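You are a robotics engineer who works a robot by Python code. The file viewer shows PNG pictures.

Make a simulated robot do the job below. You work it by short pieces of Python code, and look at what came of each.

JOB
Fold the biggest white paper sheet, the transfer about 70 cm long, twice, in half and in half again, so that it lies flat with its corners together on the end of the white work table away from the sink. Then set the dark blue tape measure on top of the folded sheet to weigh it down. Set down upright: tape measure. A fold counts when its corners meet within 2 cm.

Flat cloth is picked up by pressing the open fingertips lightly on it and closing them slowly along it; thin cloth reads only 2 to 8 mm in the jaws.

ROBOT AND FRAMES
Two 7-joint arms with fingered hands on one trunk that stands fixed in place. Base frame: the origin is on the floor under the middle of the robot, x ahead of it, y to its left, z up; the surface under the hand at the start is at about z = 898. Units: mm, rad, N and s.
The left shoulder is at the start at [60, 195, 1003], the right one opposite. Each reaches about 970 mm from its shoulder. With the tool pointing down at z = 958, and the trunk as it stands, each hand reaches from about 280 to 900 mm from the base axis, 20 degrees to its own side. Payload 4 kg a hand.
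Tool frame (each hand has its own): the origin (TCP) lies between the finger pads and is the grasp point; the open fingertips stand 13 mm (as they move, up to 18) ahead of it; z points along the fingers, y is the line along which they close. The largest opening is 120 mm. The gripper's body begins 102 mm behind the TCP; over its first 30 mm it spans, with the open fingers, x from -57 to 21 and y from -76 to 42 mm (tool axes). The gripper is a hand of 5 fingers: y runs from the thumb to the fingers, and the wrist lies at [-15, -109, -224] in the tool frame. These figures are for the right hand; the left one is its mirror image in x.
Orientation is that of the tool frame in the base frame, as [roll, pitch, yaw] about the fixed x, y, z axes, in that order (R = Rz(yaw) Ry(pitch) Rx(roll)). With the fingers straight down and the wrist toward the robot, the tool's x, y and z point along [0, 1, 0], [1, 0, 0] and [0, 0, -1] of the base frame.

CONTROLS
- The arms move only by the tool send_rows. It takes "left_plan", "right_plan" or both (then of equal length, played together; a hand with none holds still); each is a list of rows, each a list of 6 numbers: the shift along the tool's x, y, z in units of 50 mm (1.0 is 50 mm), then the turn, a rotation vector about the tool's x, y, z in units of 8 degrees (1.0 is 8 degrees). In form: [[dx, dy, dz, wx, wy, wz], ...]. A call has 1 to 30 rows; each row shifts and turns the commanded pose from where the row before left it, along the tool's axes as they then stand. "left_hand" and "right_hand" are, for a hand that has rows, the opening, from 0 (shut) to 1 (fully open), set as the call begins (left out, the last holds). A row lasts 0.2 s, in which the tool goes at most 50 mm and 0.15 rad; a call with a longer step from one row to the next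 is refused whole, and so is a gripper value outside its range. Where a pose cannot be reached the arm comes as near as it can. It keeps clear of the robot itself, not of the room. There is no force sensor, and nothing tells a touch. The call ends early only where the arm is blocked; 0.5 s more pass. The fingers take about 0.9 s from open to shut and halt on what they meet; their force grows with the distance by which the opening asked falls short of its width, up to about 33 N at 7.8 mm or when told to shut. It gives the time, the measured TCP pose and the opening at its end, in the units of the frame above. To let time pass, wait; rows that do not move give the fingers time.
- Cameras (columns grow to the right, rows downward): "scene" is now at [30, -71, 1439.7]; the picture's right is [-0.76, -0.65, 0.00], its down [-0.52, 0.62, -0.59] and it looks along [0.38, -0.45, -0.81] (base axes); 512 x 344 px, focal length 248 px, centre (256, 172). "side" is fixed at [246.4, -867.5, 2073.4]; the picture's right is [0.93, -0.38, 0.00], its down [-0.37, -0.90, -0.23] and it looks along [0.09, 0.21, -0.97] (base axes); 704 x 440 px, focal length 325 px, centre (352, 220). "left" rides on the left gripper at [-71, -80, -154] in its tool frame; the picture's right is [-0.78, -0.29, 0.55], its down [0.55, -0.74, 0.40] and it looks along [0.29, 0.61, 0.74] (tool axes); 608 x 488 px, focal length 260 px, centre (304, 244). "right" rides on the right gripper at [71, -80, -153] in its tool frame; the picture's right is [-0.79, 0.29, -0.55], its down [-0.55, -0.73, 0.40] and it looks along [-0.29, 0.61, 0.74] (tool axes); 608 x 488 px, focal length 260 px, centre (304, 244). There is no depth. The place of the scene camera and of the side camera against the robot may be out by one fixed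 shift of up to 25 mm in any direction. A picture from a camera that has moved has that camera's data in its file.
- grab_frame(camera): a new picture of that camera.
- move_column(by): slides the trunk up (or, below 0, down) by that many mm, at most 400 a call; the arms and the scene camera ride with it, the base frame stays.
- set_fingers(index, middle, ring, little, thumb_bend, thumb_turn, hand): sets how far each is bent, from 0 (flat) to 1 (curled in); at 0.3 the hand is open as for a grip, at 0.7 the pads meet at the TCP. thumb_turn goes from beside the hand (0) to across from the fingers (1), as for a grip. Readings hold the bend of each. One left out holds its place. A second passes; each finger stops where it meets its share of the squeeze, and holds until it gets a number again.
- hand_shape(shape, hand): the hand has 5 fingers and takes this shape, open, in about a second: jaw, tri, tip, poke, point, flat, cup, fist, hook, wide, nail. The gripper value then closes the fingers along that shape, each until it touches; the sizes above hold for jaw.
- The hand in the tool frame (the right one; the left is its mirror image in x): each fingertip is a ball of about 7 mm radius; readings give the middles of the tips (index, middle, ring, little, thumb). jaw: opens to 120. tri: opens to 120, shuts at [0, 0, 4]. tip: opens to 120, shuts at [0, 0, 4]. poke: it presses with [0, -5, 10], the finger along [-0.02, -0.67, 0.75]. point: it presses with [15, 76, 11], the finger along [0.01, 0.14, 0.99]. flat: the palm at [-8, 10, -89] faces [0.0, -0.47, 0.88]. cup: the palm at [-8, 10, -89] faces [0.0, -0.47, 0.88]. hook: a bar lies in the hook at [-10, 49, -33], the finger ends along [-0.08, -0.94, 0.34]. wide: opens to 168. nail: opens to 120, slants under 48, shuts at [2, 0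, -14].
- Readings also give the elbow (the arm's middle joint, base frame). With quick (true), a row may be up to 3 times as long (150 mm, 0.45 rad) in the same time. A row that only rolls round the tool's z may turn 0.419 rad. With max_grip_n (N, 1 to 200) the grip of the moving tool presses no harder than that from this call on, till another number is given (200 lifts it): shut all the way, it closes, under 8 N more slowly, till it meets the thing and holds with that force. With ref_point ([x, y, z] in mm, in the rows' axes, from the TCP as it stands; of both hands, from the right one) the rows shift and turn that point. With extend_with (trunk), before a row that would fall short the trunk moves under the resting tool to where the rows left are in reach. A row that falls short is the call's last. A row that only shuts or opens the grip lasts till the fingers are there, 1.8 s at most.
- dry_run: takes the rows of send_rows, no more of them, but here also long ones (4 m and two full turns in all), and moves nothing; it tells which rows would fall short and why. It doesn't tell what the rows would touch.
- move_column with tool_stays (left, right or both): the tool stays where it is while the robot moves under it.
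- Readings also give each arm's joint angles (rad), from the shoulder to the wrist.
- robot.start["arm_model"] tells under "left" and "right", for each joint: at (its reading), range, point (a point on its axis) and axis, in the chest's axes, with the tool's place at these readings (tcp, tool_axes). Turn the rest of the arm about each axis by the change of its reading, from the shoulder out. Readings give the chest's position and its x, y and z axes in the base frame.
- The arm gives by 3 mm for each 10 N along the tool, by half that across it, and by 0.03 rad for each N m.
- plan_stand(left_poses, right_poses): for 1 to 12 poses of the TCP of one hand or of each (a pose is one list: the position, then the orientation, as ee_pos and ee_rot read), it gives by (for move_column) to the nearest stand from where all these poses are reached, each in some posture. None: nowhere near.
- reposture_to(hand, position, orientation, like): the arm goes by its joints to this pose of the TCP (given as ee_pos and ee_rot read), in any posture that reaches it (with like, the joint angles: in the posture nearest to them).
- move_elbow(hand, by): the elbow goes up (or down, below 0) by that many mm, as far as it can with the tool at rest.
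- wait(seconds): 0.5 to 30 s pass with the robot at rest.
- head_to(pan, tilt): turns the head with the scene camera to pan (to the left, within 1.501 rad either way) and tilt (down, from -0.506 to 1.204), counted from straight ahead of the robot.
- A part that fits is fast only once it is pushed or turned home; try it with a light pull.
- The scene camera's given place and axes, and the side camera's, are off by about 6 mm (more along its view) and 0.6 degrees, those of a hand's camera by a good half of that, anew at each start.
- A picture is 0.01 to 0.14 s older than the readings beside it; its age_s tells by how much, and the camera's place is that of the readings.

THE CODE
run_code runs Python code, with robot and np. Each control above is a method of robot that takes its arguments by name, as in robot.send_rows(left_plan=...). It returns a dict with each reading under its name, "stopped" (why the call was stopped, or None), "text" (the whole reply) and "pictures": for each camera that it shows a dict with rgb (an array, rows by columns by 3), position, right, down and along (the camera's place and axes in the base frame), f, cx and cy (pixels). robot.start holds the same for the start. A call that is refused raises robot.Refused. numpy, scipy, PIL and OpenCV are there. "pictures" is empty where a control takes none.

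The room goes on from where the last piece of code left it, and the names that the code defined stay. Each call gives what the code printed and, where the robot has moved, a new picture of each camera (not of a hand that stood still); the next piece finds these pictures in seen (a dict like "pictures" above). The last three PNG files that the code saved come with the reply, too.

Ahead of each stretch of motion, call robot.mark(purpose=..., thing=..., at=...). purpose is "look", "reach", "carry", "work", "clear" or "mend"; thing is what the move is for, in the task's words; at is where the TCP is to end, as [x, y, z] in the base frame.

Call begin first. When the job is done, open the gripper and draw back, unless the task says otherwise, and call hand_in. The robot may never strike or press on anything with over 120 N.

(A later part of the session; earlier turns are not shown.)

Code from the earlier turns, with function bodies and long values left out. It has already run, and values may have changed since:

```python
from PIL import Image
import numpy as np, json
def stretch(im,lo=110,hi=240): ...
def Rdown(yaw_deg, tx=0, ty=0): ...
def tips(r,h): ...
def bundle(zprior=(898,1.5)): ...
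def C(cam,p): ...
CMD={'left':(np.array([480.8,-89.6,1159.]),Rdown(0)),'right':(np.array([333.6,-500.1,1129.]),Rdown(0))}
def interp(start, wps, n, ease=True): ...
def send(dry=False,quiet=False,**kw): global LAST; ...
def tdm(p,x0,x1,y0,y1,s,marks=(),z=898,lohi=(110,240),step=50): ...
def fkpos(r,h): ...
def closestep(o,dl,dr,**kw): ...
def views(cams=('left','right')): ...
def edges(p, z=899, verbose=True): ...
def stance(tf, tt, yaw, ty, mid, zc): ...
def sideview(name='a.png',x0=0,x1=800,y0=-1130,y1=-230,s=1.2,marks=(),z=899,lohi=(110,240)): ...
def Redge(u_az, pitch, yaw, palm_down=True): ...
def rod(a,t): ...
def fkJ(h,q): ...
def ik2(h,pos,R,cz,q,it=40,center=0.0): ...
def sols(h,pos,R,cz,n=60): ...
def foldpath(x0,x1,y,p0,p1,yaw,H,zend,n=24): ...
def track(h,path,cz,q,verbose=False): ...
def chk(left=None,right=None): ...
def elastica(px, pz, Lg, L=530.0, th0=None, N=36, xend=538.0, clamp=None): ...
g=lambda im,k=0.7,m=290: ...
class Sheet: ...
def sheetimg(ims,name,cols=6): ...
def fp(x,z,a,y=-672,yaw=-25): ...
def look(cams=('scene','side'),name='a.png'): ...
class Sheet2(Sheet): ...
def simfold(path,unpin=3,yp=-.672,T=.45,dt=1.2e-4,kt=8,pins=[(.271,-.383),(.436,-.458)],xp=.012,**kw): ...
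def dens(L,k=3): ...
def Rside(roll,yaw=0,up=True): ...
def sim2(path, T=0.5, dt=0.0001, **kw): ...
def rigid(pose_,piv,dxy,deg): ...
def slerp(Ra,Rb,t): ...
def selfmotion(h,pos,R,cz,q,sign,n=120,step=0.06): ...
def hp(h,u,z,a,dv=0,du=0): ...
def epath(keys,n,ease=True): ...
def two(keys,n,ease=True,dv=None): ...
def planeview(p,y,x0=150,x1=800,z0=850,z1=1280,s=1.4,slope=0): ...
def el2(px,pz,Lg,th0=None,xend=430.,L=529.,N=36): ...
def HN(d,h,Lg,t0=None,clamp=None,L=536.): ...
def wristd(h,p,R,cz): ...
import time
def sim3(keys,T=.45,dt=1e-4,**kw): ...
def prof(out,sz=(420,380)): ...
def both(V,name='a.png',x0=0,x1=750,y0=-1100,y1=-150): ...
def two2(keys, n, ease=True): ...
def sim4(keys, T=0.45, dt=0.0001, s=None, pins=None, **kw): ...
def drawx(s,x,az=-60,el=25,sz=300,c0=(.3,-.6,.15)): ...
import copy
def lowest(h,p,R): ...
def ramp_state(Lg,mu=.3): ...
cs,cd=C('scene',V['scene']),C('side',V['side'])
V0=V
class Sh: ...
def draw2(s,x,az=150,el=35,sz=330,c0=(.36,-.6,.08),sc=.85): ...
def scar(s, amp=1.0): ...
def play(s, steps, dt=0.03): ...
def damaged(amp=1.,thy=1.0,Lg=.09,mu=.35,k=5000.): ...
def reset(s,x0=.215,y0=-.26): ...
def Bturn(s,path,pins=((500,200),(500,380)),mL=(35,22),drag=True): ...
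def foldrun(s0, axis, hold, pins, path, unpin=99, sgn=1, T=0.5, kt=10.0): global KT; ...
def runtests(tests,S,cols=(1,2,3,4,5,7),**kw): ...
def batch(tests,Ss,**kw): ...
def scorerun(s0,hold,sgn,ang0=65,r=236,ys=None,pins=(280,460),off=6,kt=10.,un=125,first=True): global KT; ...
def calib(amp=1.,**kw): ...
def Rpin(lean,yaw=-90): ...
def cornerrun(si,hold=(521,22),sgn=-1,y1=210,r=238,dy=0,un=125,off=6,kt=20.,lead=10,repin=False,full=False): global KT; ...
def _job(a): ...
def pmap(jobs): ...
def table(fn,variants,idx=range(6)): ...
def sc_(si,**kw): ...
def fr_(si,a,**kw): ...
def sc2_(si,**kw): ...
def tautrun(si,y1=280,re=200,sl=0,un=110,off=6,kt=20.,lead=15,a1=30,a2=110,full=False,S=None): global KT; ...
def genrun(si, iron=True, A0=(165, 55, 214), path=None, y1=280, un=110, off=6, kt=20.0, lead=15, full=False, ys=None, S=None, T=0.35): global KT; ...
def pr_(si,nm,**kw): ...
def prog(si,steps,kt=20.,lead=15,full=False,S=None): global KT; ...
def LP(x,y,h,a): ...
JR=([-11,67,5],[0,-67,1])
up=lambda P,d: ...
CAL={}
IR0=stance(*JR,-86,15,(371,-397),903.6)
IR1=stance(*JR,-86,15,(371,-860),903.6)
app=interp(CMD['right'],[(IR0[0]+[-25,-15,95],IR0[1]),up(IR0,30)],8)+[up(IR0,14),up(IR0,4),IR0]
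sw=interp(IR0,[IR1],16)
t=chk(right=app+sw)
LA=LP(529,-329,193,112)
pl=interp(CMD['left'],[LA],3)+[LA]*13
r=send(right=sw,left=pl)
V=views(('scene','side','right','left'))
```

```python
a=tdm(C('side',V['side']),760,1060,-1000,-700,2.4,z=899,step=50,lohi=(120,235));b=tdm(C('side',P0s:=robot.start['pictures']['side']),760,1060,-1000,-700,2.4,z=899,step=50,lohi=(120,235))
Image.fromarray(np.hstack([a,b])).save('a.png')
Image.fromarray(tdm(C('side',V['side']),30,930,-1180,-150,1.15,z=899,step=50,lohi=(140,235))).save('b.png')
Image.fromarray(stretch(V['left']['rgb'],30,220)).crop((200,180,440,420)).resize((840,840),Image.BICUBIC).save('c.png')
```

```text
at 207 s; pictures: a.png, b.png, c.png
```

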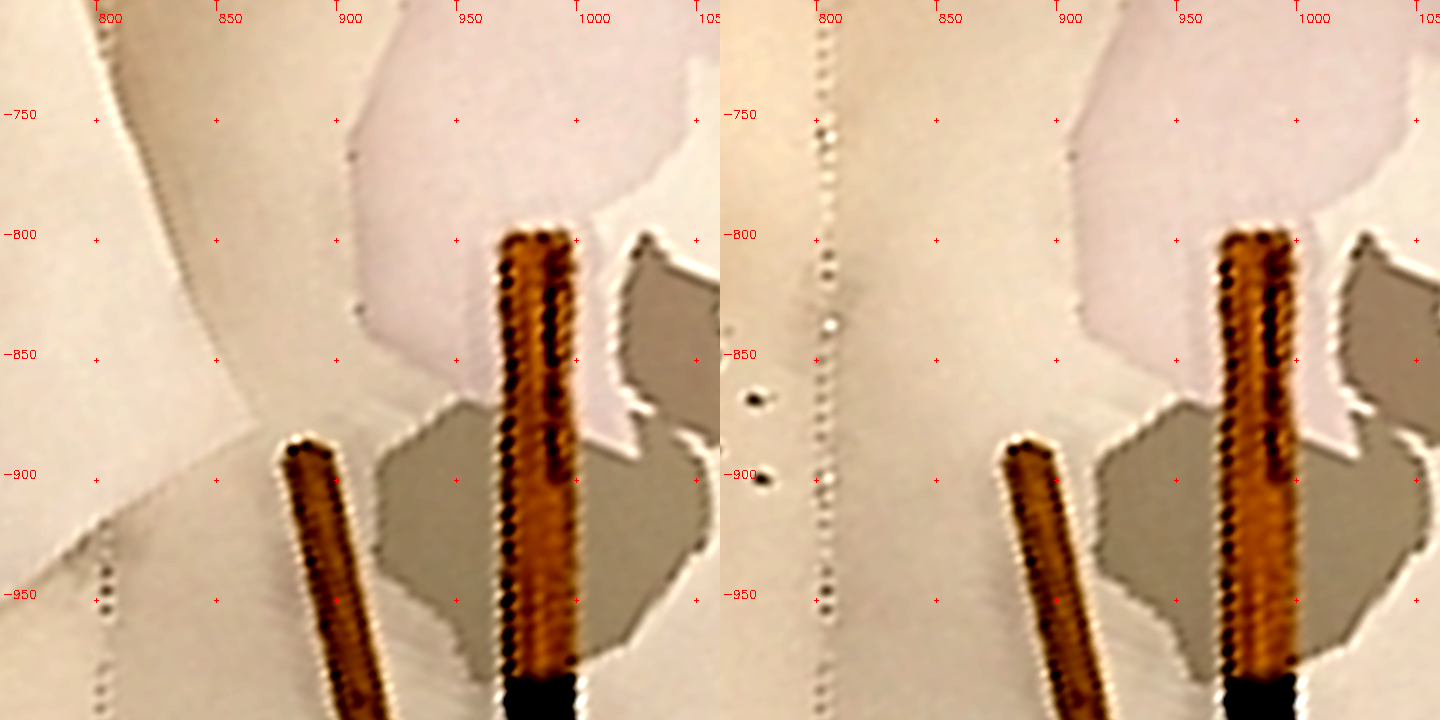

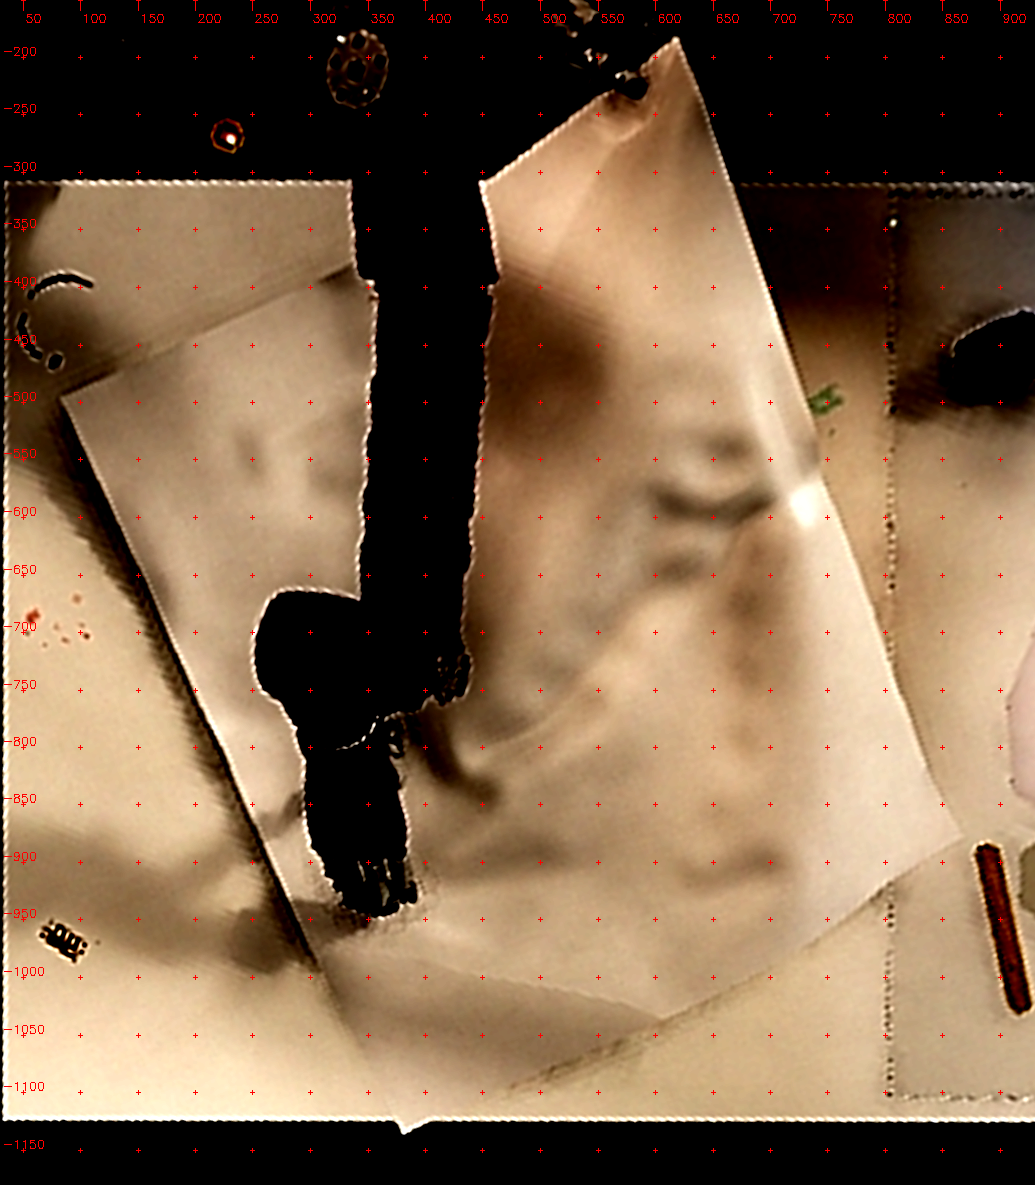

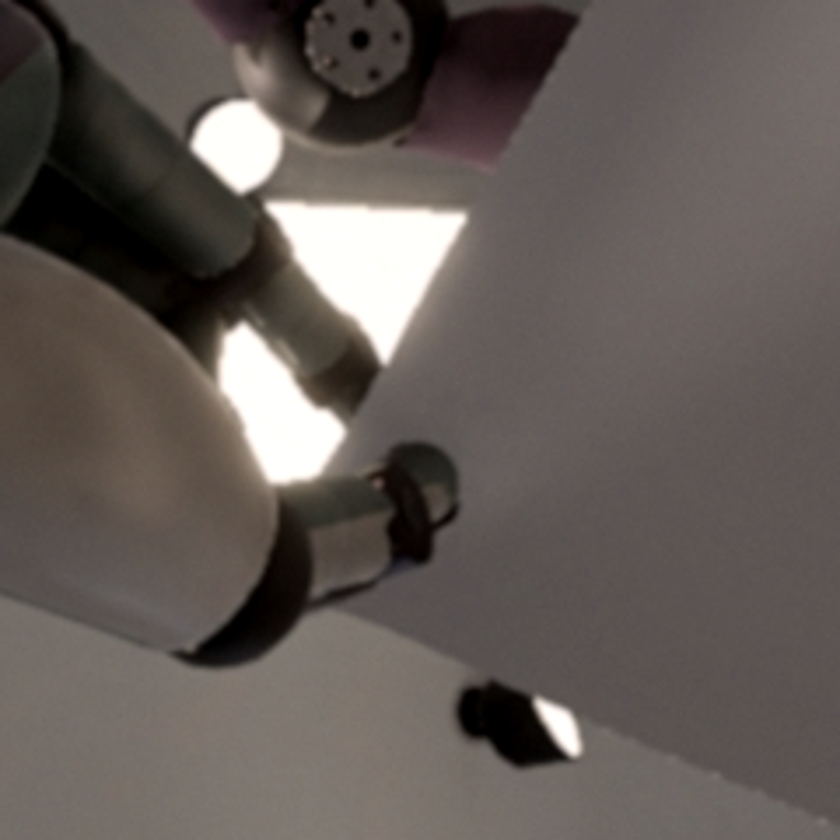

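```python
robot.mark(purpose='mend',thing='white paper sheet',at=[215,-695,908])
P0_=CMD['right'];n=14;pr=[]
for q in range(1,n+1):
    t=q/n;t=.5*t+.5*(3*t*t-2*t**3)
    pr.append(rigid(P0_,(368,-923),np.array([183-368,-754+923])*t+np.array([-14,-14])*np.sin(np.pi*t),-26.5*t))
t=chk(right=pr);print(t)
if 'short' not in t:
    r=send(right=pr);print(tips(r,'right'),np.round(np.array(r['left_ee_pos'])-CMD['left'][0],1))
    V=views(('scene','side','right','left'));both(V,x1=850)
```

```text
every row is in reach
t 210.6 stopped None chest 1165.6
right [ 217.9 -701.   910.7] err [-0.2 -0.5  2.8] rot [ 0.1  0.3 -0.1] w 118.3 elbow [340.3, -326.7, 1341.0]
[[ 198.8 -765.8  911.7]
 [ 183.  -759.9  906.7]
 [ 167.2 -753.5  906.9]
 [ 150.5 -745.4  919. ]
 [ 243.8 -640.1  906.1]] [ 0.4 -2.   0.7]
at 211 s; pictures: scene, right, side, a.png
```

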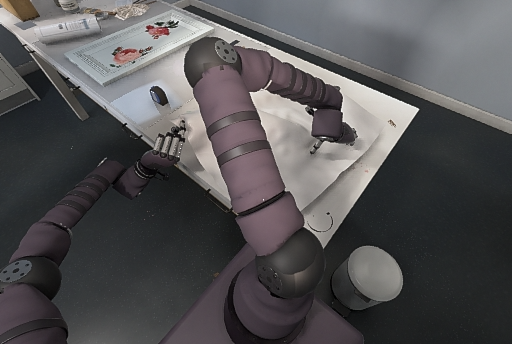

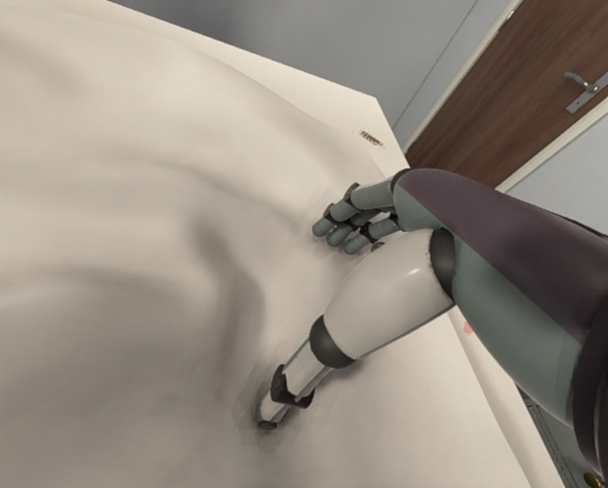

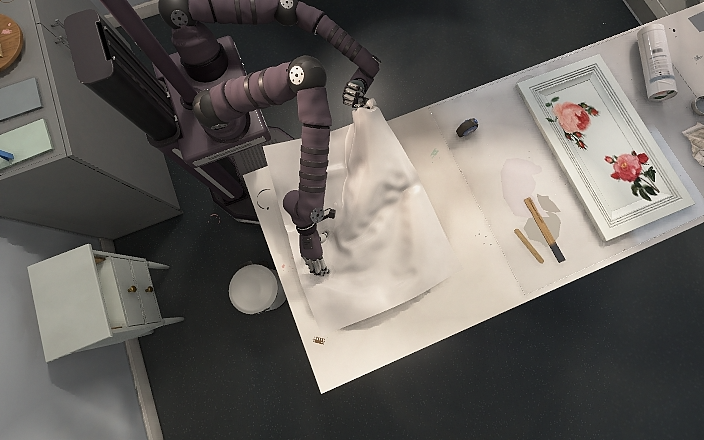

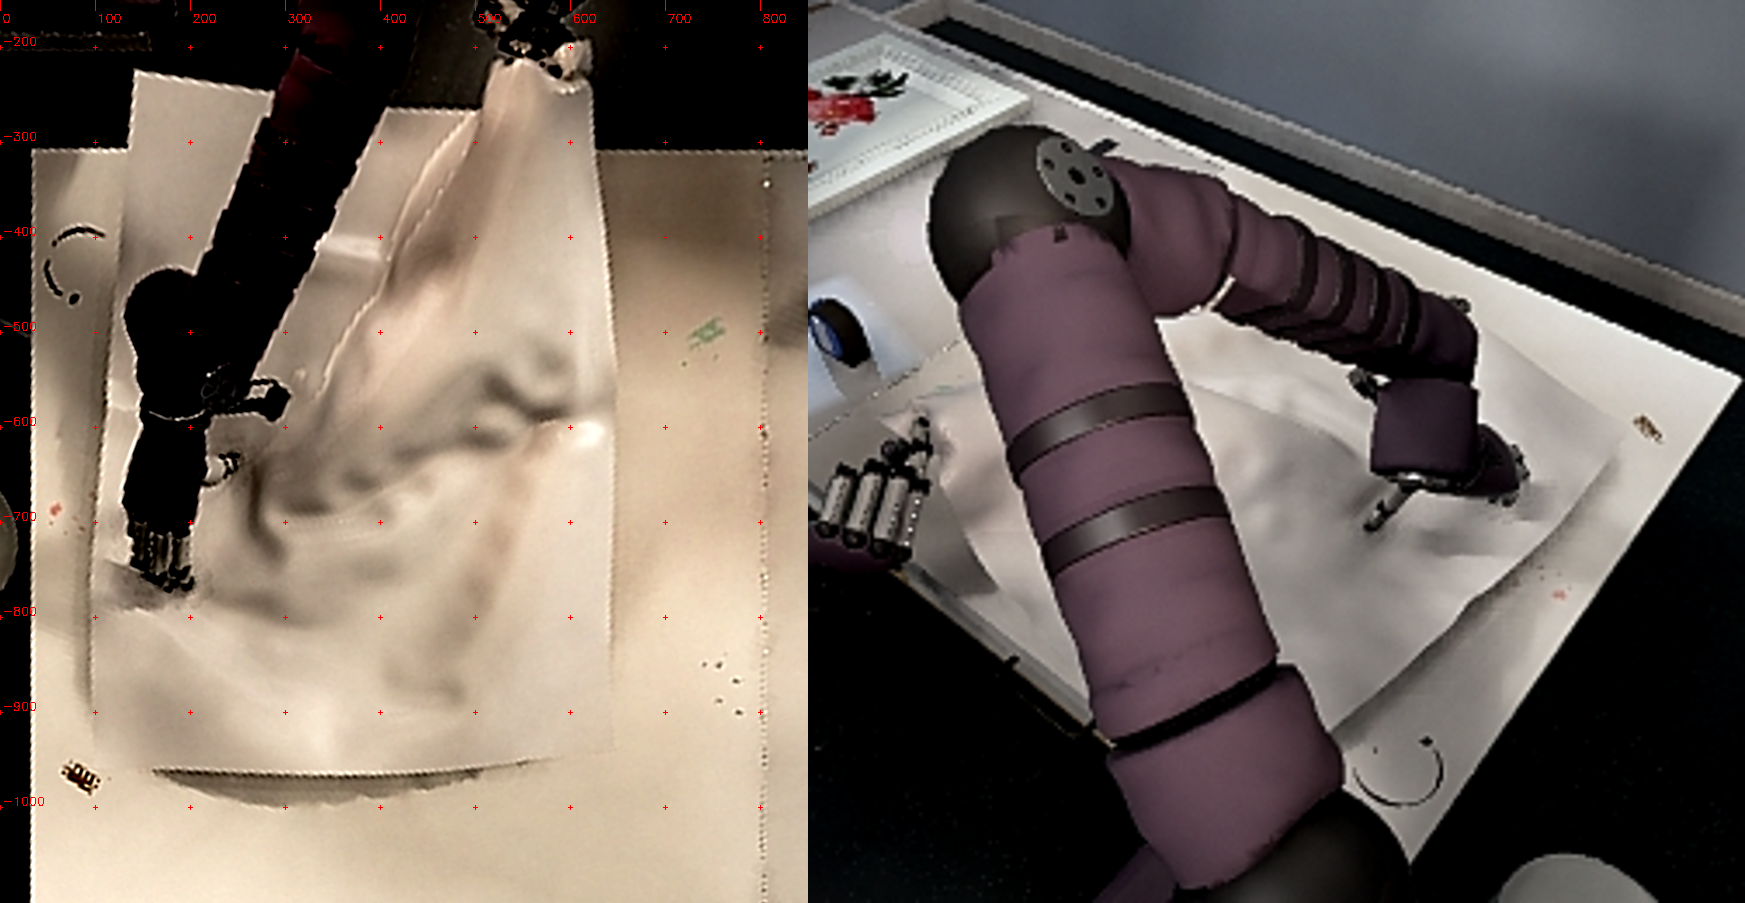

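```python
robot.mark(purpose='clear',thing='white paper sheet',at=[130,-720,1060])
pr=interp(CMD['right'],[up(CMD['right'],40),(np.array([120,-730,1080.]),Rdown(-95,0,15))],7)
t=chk(right=pr);print(t)
if 'short' not in t:
    r=send(right=pr);print(np.round(np.array(r['left_ee_pos'])-CMD['left'][0],1));time.sleep(1)
    V=views(('scene','side','right','left'));both(V,x1=850)
```

```text
every row is in reach
t 213.6 stopped None chest 1166.4
right [ 119.9 -727.1 1082.9] err [-0.1  2.9  2.9] rot [ 0.1 -0.2 -0.2] w 114.4 elbow [219.9, -335.2, 1449.1]
[ 0.7 -2.   0.5]
at 215 s; pictures: scene, right, side, a.png
```

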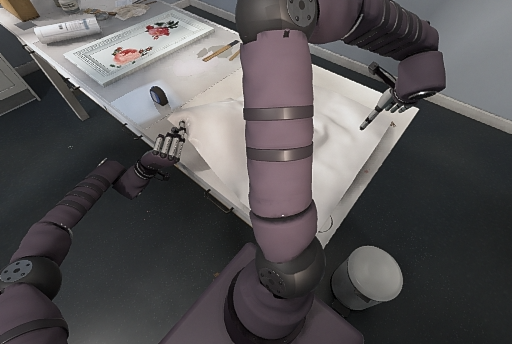

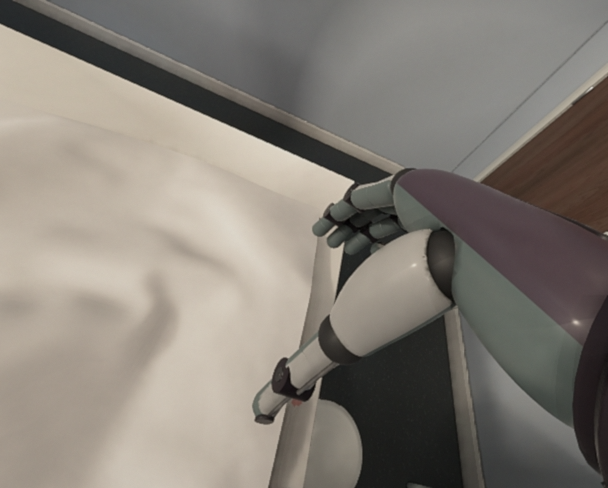

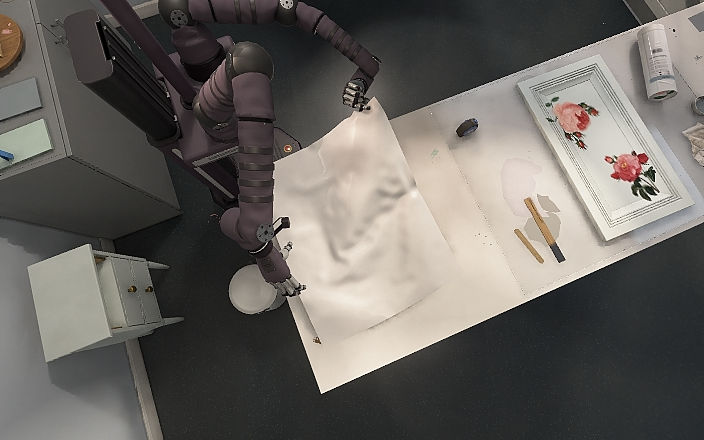

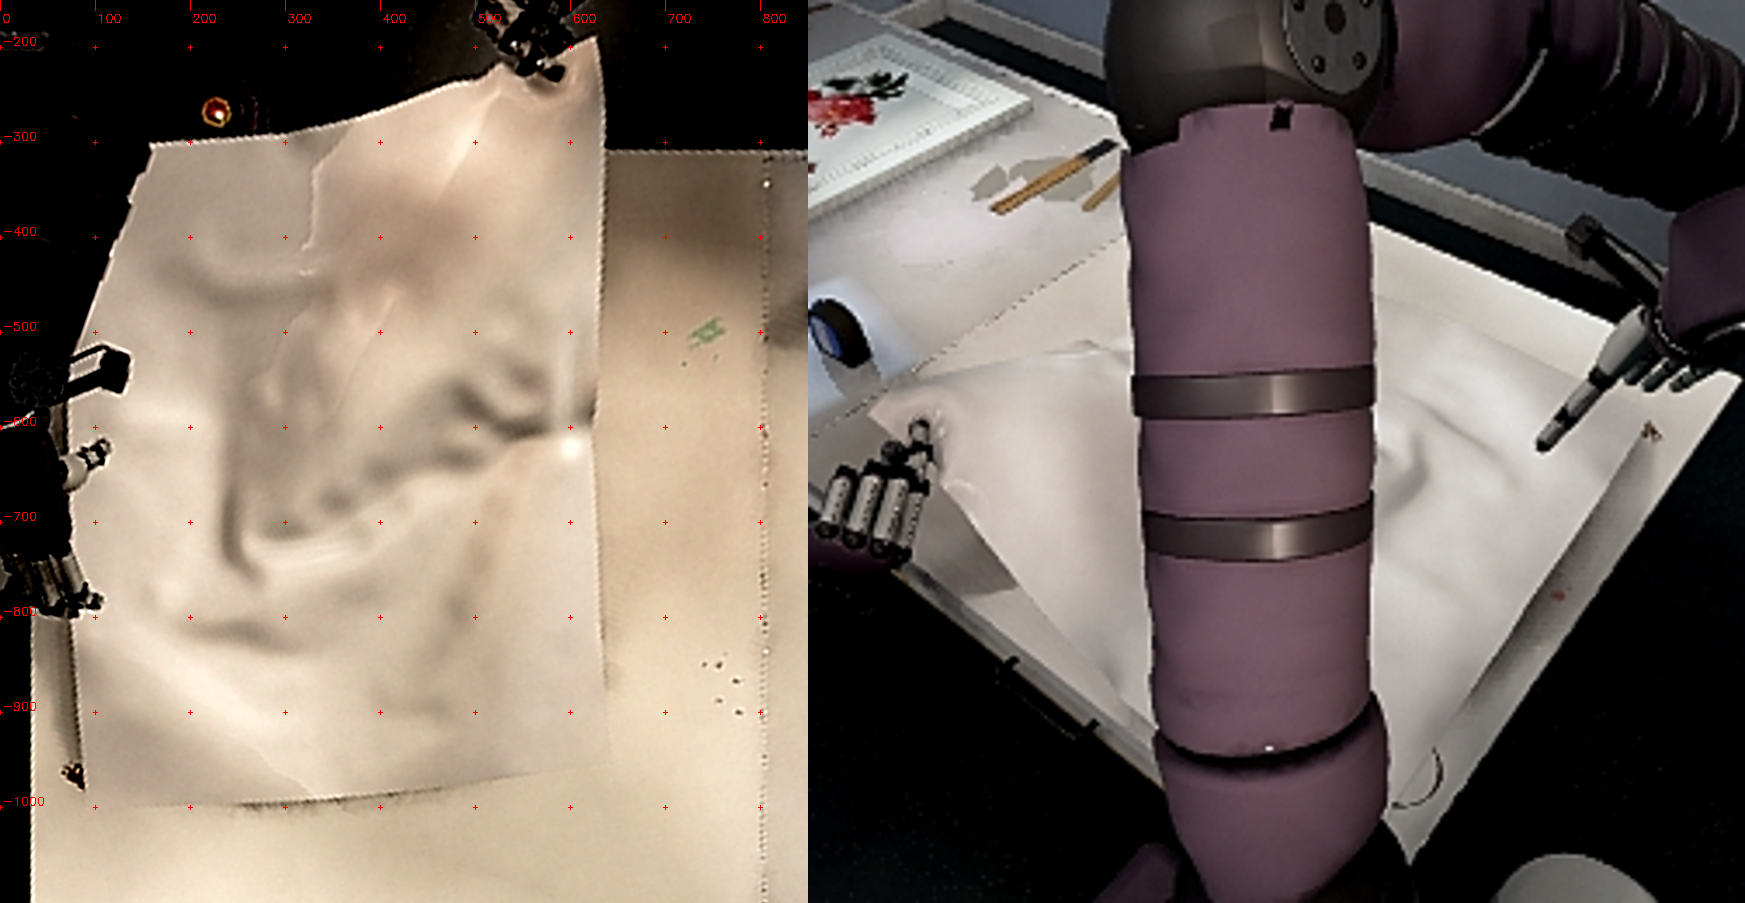

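```python
for tgt in [(530,-280,20,160),(530,-280,25,145),(525,-278,30,135)]:
    print(tgt,chk(left=interp(CMD['left'],[LP(533,-292,110,(112+tgt[3])/2),LP(*tgt)],12)))
```

```text
(530, -280, 20, 160) every row is in reach
(530, -280, 25, 145) every row is in reach
(525, -278, 30, 135) every row is in reach
at 217 s; pictures: scene, side
```

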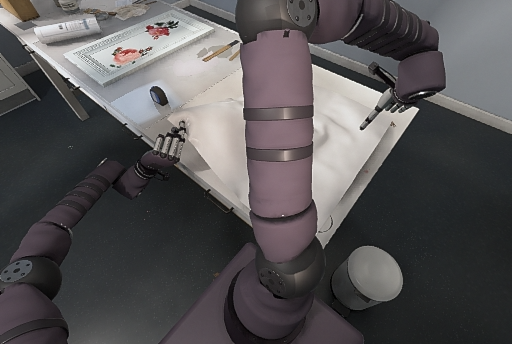

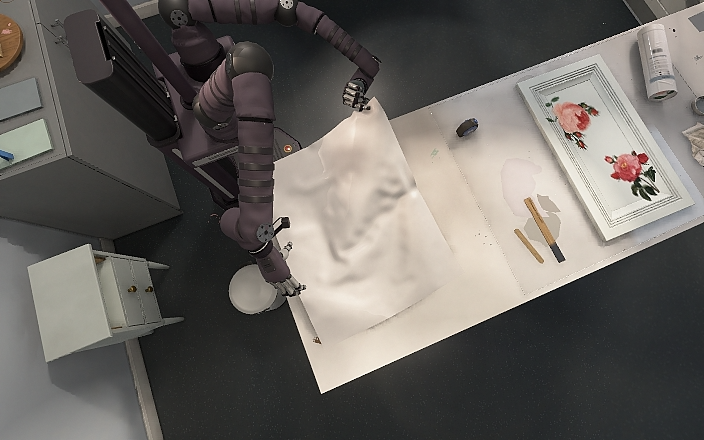

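```python
robot.mark(purpose='mend',thing='white paper sheet',at=[530,-276,920])
r=send(left=interp(CMD['left'],[LP(540,-292,110,136),LP(540,-280,18,162)],12));time.sleep(1)
V=views(('scene','side','right','left'));both(V,x0=-50,x1=800)
Image.fromarray(np.hstack([stretch(V['left']['rgb'],30,220),stretch(V['right']['rgb'],90,220)])).save('b.png')
```

```text
t 220.7 stopped None chest 1166.0
left [ 535.5 -277.9  918.8] err [-1.2 -1.9 -0.2] rot [-0.   0.1  0.2] w 0.1 elbow [373.6, 180.5, 1002.3]
at 222 s; pictures: scene, left, side, a.png, b.png
```

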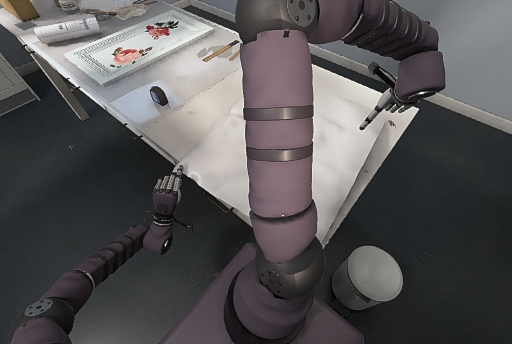

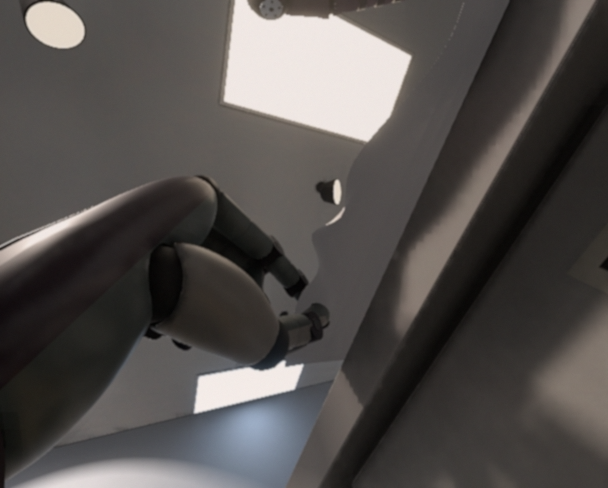

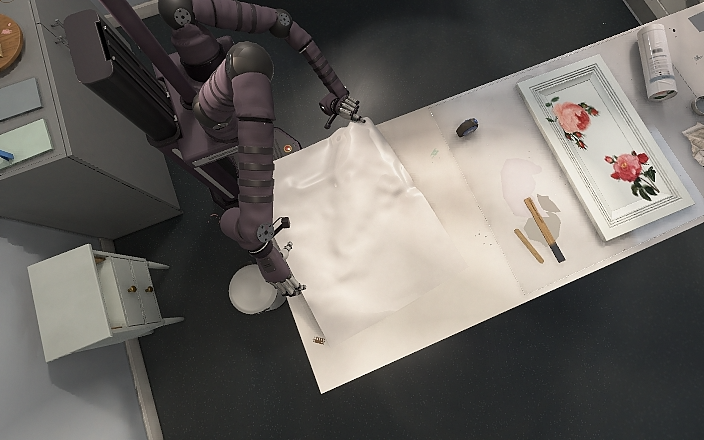

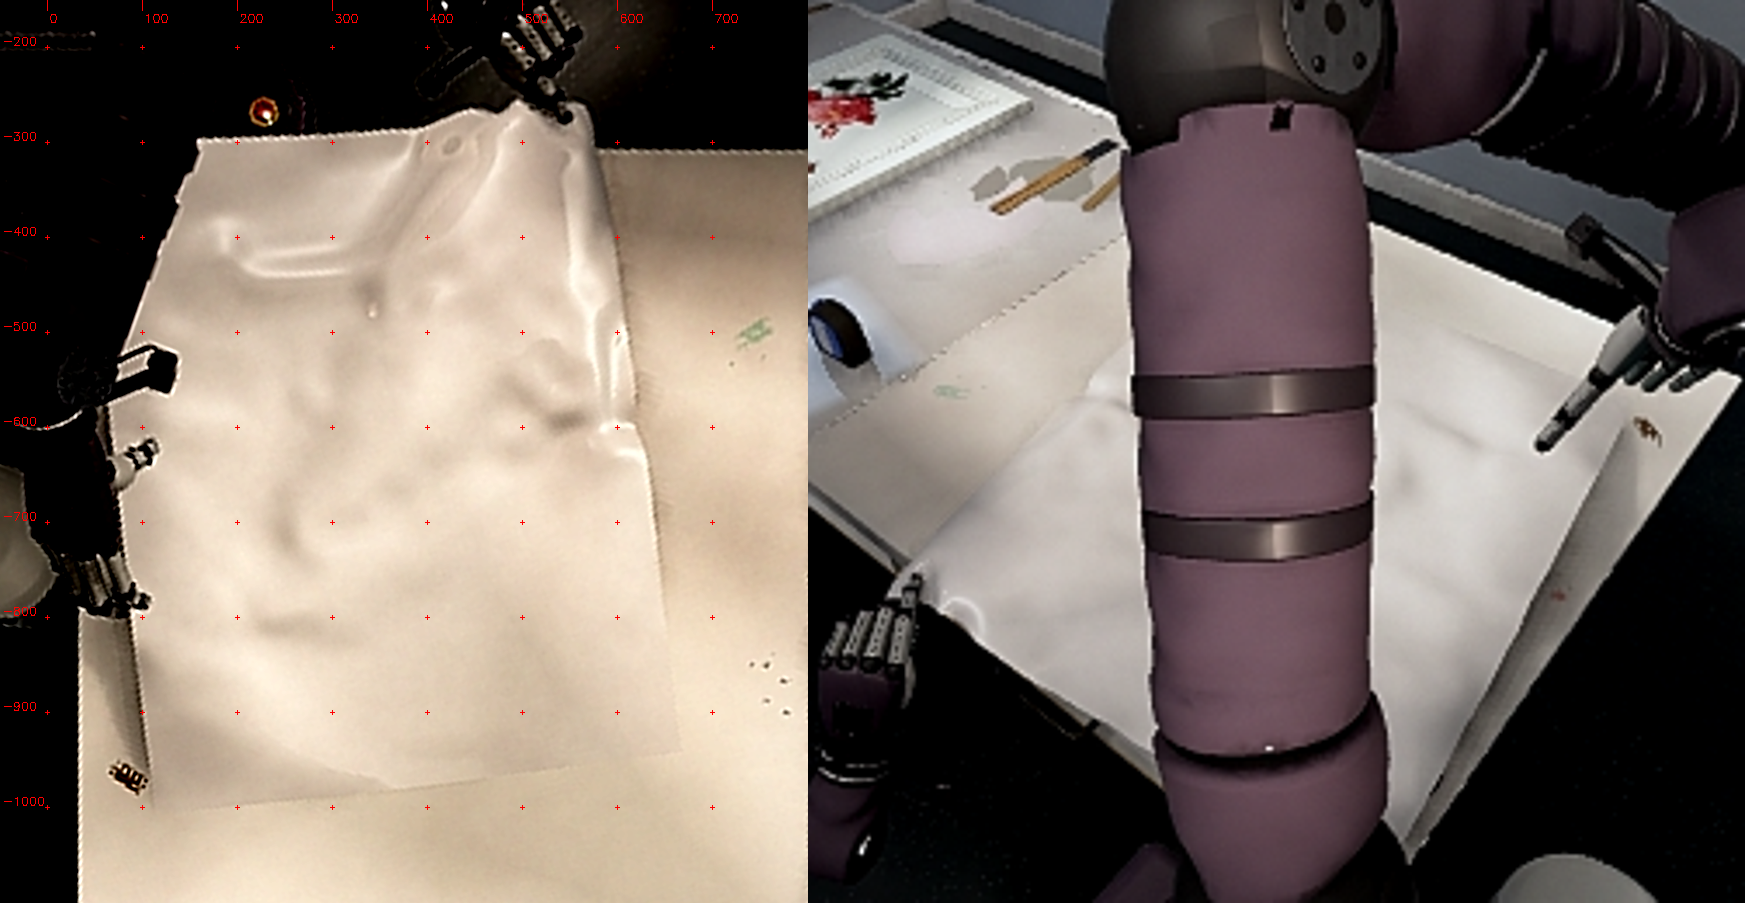

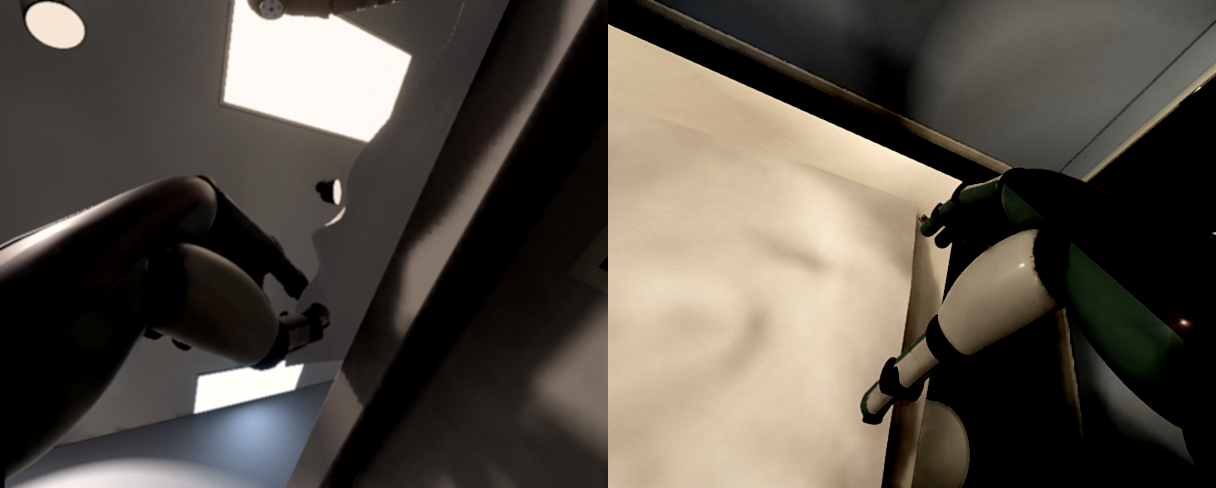

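```python
import inspect
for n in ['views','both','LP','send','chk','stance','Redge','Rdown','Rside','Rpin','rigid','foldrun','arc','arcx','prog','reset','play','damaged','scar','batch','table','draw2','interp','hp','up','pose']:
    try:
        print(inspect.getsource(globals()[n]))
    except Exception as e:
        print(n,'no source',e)
V=views(['side','scene','left','right'])
both(V,'now.png',-50,950,-1150,-200)
```

```text
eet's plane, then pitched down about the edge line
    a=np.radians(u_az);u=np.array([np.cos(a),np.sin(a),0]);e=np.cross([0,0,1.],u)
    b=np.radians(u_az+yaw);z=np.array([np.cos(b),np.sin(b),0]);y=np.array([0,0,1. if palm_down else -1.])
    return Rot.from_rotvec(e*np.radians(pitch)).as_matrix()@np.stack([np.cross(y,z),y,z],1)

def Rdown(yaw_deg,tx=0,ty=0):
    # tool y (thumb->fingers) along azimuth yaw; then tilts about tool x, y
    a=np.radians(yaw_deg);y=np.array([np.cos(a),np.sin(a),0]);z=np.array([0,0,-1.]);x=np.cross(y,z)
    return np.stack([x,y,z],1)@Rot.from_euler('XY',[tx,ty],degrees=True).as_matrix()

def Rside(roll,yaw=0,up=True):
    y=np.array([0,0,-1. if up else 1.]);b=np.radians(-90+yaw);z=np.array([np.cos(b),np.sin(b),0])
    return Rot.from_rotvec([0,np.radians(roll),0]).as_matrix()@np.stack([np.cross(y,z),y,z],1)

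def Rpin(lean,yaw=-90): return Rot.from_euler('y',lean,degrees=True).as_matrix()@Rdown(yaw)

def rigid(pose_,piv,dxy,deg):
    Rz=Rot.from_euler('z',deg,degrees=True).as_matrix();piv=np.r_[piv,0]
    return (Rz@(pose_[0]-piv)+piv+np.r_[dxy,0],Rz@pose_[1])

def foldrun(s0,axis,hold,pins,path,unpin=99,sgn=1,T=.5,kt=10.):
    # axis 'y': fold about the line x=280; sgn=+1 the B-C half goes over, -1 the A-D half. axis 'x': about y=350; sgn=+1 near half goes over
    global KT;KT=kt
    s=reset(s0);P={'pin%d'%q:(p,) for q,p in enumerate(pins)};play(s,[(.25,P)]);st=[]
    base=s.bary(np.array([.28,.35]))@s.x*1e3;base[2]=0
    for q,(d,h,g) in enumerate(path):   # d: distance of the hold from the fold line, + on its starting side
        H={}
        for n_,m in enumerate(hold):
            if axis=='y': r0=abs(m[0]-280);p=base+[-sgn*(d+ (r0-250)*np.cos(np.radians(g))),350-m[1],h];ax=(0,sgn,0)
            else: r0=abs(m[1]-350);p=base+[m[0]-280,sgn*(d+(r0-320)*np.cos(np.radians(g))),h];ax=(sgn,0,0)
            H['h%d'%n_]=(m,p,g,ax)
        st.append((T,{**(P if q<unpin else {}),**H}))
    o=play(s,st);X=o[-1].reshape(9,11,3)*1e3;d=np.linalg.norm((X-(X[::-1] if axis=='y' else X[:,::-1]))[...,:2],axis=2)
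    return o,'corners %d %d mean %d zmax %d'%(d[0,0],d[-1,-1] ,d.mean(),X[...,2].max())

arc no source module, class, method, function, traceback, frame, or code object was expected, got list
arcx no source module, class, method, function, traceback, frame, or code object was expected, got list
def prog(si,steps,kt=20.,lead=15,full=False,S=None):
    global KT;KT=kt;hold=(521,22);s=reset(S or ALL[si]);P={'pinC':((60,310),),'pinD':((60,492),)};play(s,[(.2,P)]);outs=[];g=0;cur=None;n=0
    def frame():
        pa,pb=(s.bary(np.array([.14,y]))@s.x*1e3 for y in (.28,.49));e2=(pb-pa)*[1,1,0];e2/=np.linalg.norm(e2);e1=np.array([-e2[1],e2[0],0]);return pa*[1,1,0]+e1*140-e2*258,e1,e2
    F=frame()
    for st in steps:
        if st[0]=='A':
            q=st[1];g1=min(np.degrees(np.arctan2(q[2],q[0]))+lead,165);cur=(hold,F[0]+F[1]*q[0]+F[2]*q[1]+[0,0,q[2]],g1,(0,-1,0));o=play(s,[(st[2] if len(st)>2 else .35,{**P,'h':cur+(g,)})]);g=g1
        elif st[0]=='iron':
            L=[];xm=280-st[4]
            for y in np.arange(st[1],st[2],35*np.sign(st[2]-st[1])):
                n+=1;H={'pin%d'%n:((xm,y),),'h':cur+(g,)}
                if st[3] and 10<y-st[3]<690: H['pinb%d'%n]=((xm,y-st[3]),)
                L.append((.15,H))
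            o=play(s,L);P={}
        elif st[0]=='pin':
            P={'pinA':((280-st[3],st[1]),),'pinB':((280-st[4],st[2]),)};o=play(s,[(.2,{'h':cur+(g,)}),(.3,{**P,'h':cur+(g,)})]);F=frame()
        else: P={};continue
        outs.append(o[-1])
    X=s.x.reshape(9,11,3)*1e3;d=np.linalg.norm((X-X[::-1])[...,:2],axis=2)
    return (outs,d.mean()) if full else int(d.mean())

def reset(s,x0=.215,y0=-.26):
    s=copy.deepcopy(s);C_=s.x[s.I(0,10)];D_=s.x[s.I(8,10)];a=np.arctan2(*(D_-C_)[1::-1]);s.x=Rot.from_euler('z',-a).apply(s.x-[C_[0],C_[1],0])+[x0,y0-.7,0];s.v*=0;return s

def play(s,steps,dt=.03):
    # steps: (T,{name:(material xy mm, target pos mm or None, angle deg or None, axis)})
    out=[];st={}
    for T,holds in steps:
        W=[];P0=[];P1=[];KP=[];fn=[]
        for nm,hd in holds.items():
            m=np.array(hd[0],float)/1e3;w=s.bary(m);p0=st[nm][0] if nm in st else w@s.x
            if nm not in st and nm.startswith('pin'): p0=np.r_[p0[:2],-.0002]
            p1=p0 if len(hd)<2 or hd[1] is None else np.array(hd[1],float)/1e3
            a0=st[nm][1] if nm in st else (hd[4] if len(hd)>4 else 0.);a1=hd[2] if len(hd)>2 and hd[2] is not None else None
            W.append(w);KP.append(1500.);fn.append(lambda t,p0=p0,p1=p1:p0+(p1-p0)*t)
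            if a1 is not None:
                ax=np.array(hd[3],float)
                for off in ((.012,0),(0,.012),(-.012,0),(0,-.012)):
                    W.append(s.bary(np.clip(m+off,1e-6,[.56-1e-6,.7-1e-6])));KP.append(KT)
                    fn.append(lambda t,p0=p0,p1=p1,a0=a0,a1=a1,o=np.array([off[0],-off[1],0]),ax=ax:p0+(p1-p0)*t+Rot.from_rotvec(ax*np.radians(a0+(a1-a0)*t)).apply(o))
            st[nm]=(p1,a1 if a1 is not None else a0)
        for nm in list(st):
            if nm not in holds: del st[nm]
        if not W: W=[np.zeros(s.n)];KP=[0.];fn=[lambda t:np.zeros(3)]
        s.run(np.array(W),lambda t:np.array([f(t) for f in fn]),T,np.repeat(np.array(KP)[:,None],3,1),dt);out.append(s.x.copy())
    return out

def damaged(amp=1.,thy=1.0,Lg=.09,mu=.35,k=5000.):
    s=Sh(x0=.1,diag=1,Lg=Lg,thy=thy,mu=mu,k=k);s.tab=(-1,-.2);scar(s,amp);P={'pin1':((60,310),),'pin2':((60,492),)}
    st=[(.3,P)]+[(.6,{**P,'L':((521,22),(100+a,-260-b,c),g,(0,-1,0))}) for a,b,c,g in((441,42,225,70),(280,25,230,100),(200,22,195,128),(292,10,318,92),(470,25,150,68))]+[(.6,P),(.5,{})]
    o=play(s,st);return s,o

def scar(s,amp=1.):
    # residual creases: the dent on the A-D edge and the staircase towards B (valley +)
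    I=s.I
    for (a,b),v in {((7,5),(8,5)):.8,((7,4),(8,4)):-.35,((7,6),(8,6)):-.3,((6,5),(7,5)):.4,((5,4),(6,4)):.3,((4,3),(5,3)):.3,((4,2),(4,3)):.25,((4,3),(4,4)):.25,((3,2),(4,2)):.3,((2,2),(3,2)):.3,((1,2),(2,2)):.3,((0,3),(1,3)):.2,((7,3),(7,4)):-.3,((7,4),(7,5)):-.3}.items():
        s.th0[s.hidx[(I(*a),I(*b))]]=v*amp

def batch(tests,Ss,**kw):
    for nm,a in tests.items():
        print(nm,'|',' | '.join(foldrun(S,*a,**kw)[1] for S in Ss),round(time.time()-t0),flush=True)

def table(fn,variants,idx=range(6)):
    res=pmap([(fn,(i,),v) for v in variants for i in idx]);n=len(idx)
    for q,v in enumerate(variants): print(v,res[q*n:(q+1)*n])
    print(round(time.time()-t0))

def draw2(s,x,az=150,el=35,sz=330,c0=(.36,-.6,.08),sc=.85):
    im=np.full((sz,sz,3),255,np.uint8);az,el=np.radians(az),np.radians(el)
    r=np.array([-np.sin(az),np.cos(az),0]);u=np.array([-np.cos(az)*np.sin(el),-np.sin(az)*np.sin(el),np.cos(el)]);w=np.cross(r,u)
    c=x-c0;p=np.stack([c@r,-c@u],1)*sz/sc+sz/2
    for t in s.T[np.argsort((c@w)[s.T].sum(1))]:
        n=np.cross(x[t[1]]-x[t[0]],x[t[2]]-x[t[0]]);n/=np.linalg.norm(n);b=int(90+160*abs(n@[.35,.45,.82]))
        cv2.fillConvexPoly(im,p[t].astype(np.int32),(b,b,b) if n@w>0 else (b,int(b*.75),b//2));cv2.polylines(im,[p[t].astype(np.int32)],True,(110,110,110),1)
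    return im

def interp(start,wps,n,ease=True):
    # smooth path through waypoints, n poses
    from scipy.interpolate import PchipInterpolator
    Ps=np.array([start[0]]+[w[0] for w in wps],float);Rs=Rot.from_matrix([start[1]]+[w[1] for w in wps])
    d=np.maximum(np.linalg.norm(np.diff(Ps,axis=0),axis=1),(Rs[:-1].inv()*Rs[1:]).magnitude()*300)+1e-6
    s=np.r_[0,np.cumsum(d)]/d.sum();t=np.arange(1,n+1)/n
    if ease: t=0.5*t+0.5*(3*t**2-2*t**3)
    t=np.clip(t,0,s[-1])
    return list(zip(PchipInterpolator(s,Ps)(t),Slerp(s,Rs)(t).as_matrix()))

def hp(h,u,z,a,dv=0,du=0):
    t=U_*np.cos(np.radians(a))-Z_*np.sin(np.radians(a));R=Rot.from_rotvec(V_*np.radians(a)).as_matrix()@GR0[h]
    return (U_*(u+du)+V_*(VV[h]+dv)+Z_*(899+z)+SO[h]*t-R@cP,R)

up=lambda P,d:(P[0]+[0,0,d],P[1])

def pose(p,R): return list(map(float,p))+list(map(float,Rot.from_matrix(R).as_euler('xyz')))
at 225 s; pictures: now.png
```

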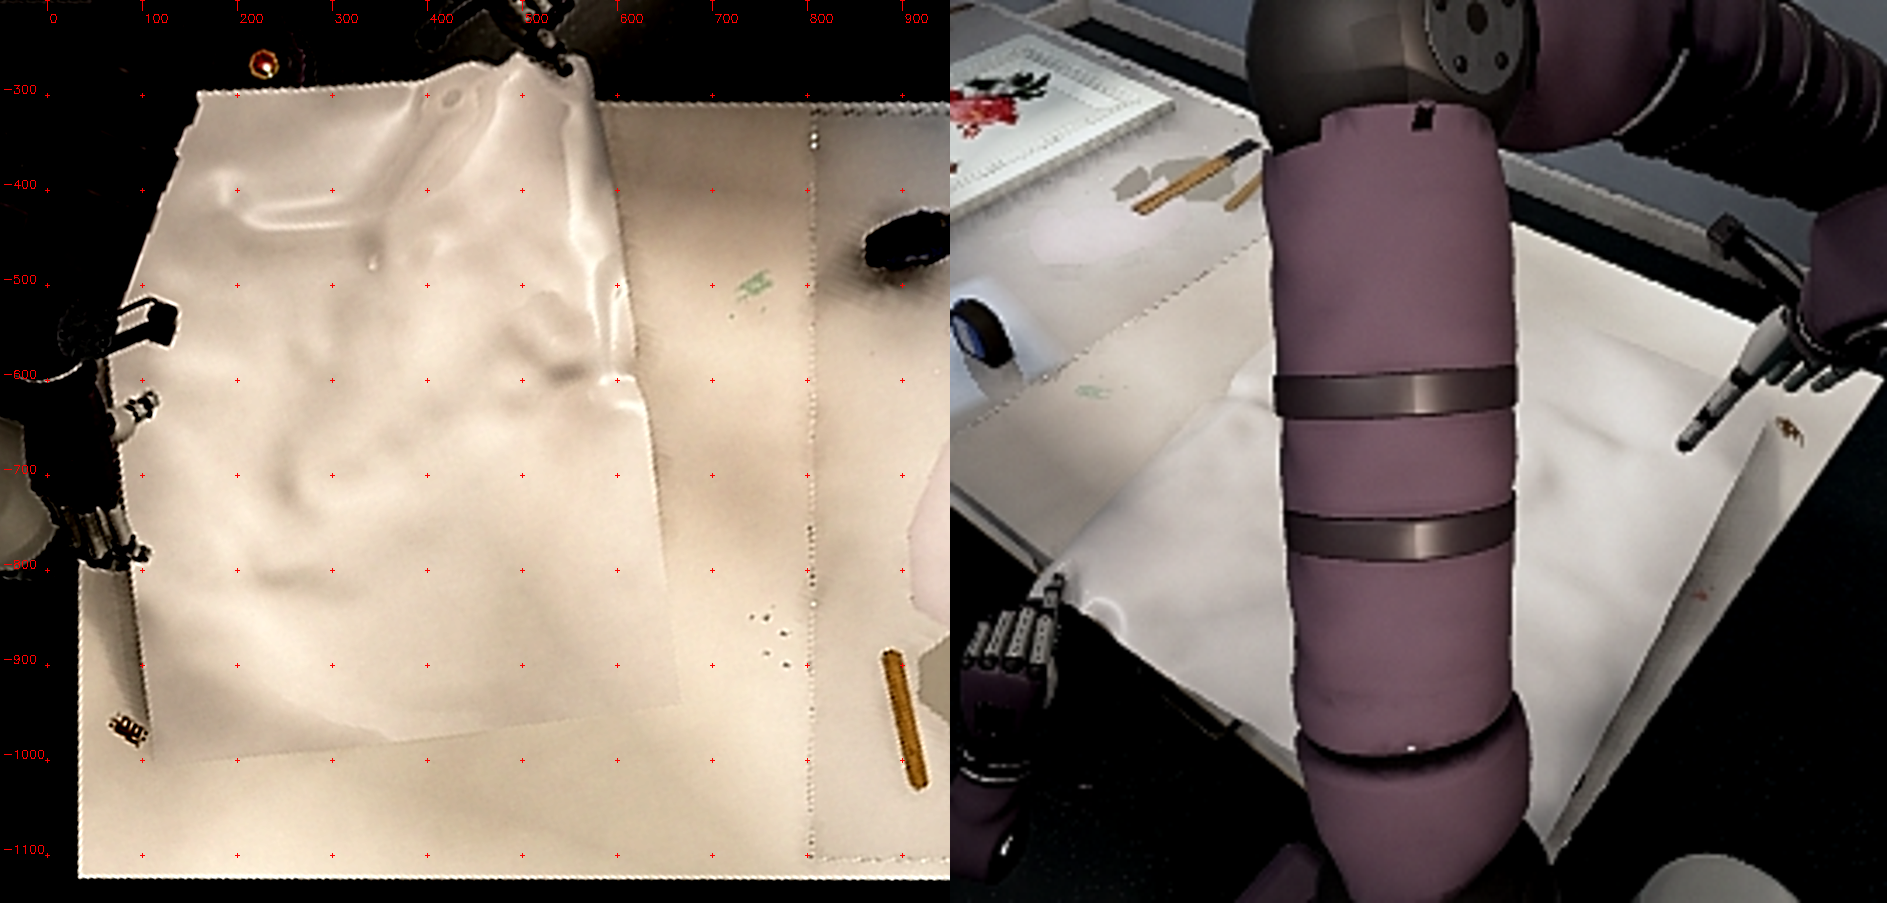

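```python
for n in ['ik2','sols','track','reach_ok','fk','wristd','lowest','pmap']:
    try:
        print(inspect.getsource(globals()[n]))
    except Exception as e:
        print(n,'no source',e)
from PIL import Image
print(type(V),V.keys(),type(V['side']))
Image.fromarray(V['side']['rgb'] if isinstance(V['side'],dict) else V['side'].rgb).resize((1408,880),Image.LANCZOS).save('side.png')
Image.fromarray(np.hstack([V[c]['rgb'] for c in('left','right')])).save('hands.png')
```

```text
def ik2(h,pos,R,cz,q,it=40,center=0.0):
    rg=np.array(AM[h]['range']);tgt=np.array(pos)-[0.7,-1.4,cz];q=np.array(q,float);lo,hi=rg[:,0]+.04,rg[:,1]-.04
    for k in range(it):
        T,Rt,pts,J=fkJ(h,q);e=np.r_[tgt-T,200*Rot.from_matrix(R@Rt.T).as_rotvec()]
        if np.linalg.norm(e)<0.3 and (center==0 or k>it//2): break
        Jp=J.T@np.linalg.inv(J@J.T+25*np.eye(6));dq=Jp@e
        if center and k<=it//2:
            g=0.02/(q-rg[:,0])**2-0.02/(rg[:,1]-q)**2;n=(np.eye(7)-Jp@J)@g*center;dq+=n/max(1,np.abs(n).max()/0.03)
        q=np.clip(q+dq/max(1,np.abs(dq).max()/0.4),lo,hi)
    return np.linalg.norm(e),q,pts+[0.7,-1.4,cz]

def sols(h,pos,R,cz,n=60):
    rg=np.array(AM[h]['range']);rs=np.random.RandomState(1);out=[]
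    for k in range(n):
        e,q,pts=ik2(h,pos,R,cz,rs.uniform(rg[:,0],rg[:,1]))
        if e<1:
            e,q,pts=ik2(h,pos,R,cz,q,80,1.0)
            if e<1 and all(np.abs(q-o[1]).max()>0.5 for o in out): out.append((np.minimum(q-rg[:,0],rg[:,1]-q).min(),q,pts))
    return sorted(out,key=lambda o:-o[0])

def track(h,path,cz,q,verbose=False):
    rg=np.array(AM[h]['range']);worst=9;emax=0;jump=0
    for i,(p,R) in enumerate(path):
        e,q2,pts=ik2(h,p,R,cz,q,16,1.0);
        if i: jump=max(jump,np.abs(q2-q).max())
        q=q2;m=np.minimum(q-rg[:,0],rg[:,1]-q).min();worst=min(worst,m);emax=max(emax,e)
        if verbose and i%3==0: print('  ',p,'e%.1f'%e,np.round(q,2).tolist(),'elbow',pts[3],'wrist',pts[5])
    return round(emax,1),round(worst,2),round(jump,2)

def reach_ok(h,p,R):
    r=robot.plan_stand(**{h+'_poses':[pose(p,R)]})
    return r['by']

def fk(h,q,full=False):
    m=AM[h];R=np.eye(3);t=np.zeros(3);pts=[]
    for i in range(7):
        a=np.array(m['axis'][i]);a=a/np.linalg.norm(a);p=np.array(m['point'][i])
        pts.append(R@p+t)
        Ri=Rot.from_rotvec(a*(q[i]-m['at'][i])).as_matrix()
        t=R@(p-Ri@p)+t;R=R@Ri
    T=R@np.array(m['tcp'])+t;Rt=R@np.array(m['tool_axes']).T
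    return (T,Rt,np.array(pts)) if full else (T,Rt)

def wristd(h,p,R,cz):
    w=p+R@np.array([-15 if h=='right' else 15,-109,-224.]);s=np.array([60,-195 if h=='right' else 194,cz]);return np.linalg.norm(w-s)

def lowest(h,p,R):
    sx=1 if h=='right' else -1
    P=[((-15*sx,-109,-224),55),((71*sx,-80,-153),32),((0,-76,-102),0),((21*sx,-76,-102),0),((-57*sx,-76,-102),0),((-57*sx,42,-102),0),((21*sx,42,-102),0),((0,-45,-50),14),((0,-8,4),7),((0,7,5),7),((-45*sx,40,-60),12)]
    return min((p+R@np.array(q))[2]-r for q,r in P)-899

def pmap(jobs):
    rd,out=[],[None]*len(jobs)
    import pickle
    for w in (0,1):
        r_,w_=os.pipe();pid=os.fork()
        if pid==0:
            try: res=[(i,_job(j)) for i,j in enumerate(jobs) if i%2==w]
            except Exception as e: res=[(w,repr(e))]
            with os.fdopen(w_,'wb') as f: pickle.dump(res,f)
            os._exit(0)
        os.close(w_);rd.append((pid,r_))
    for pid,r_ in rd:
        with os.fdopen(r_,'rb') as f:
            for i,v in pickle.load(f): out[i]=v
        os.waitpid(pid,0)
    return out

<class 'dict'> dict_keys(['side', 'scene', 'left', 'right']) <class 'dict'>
at 225 s; pictures: side.png, hands.png
```

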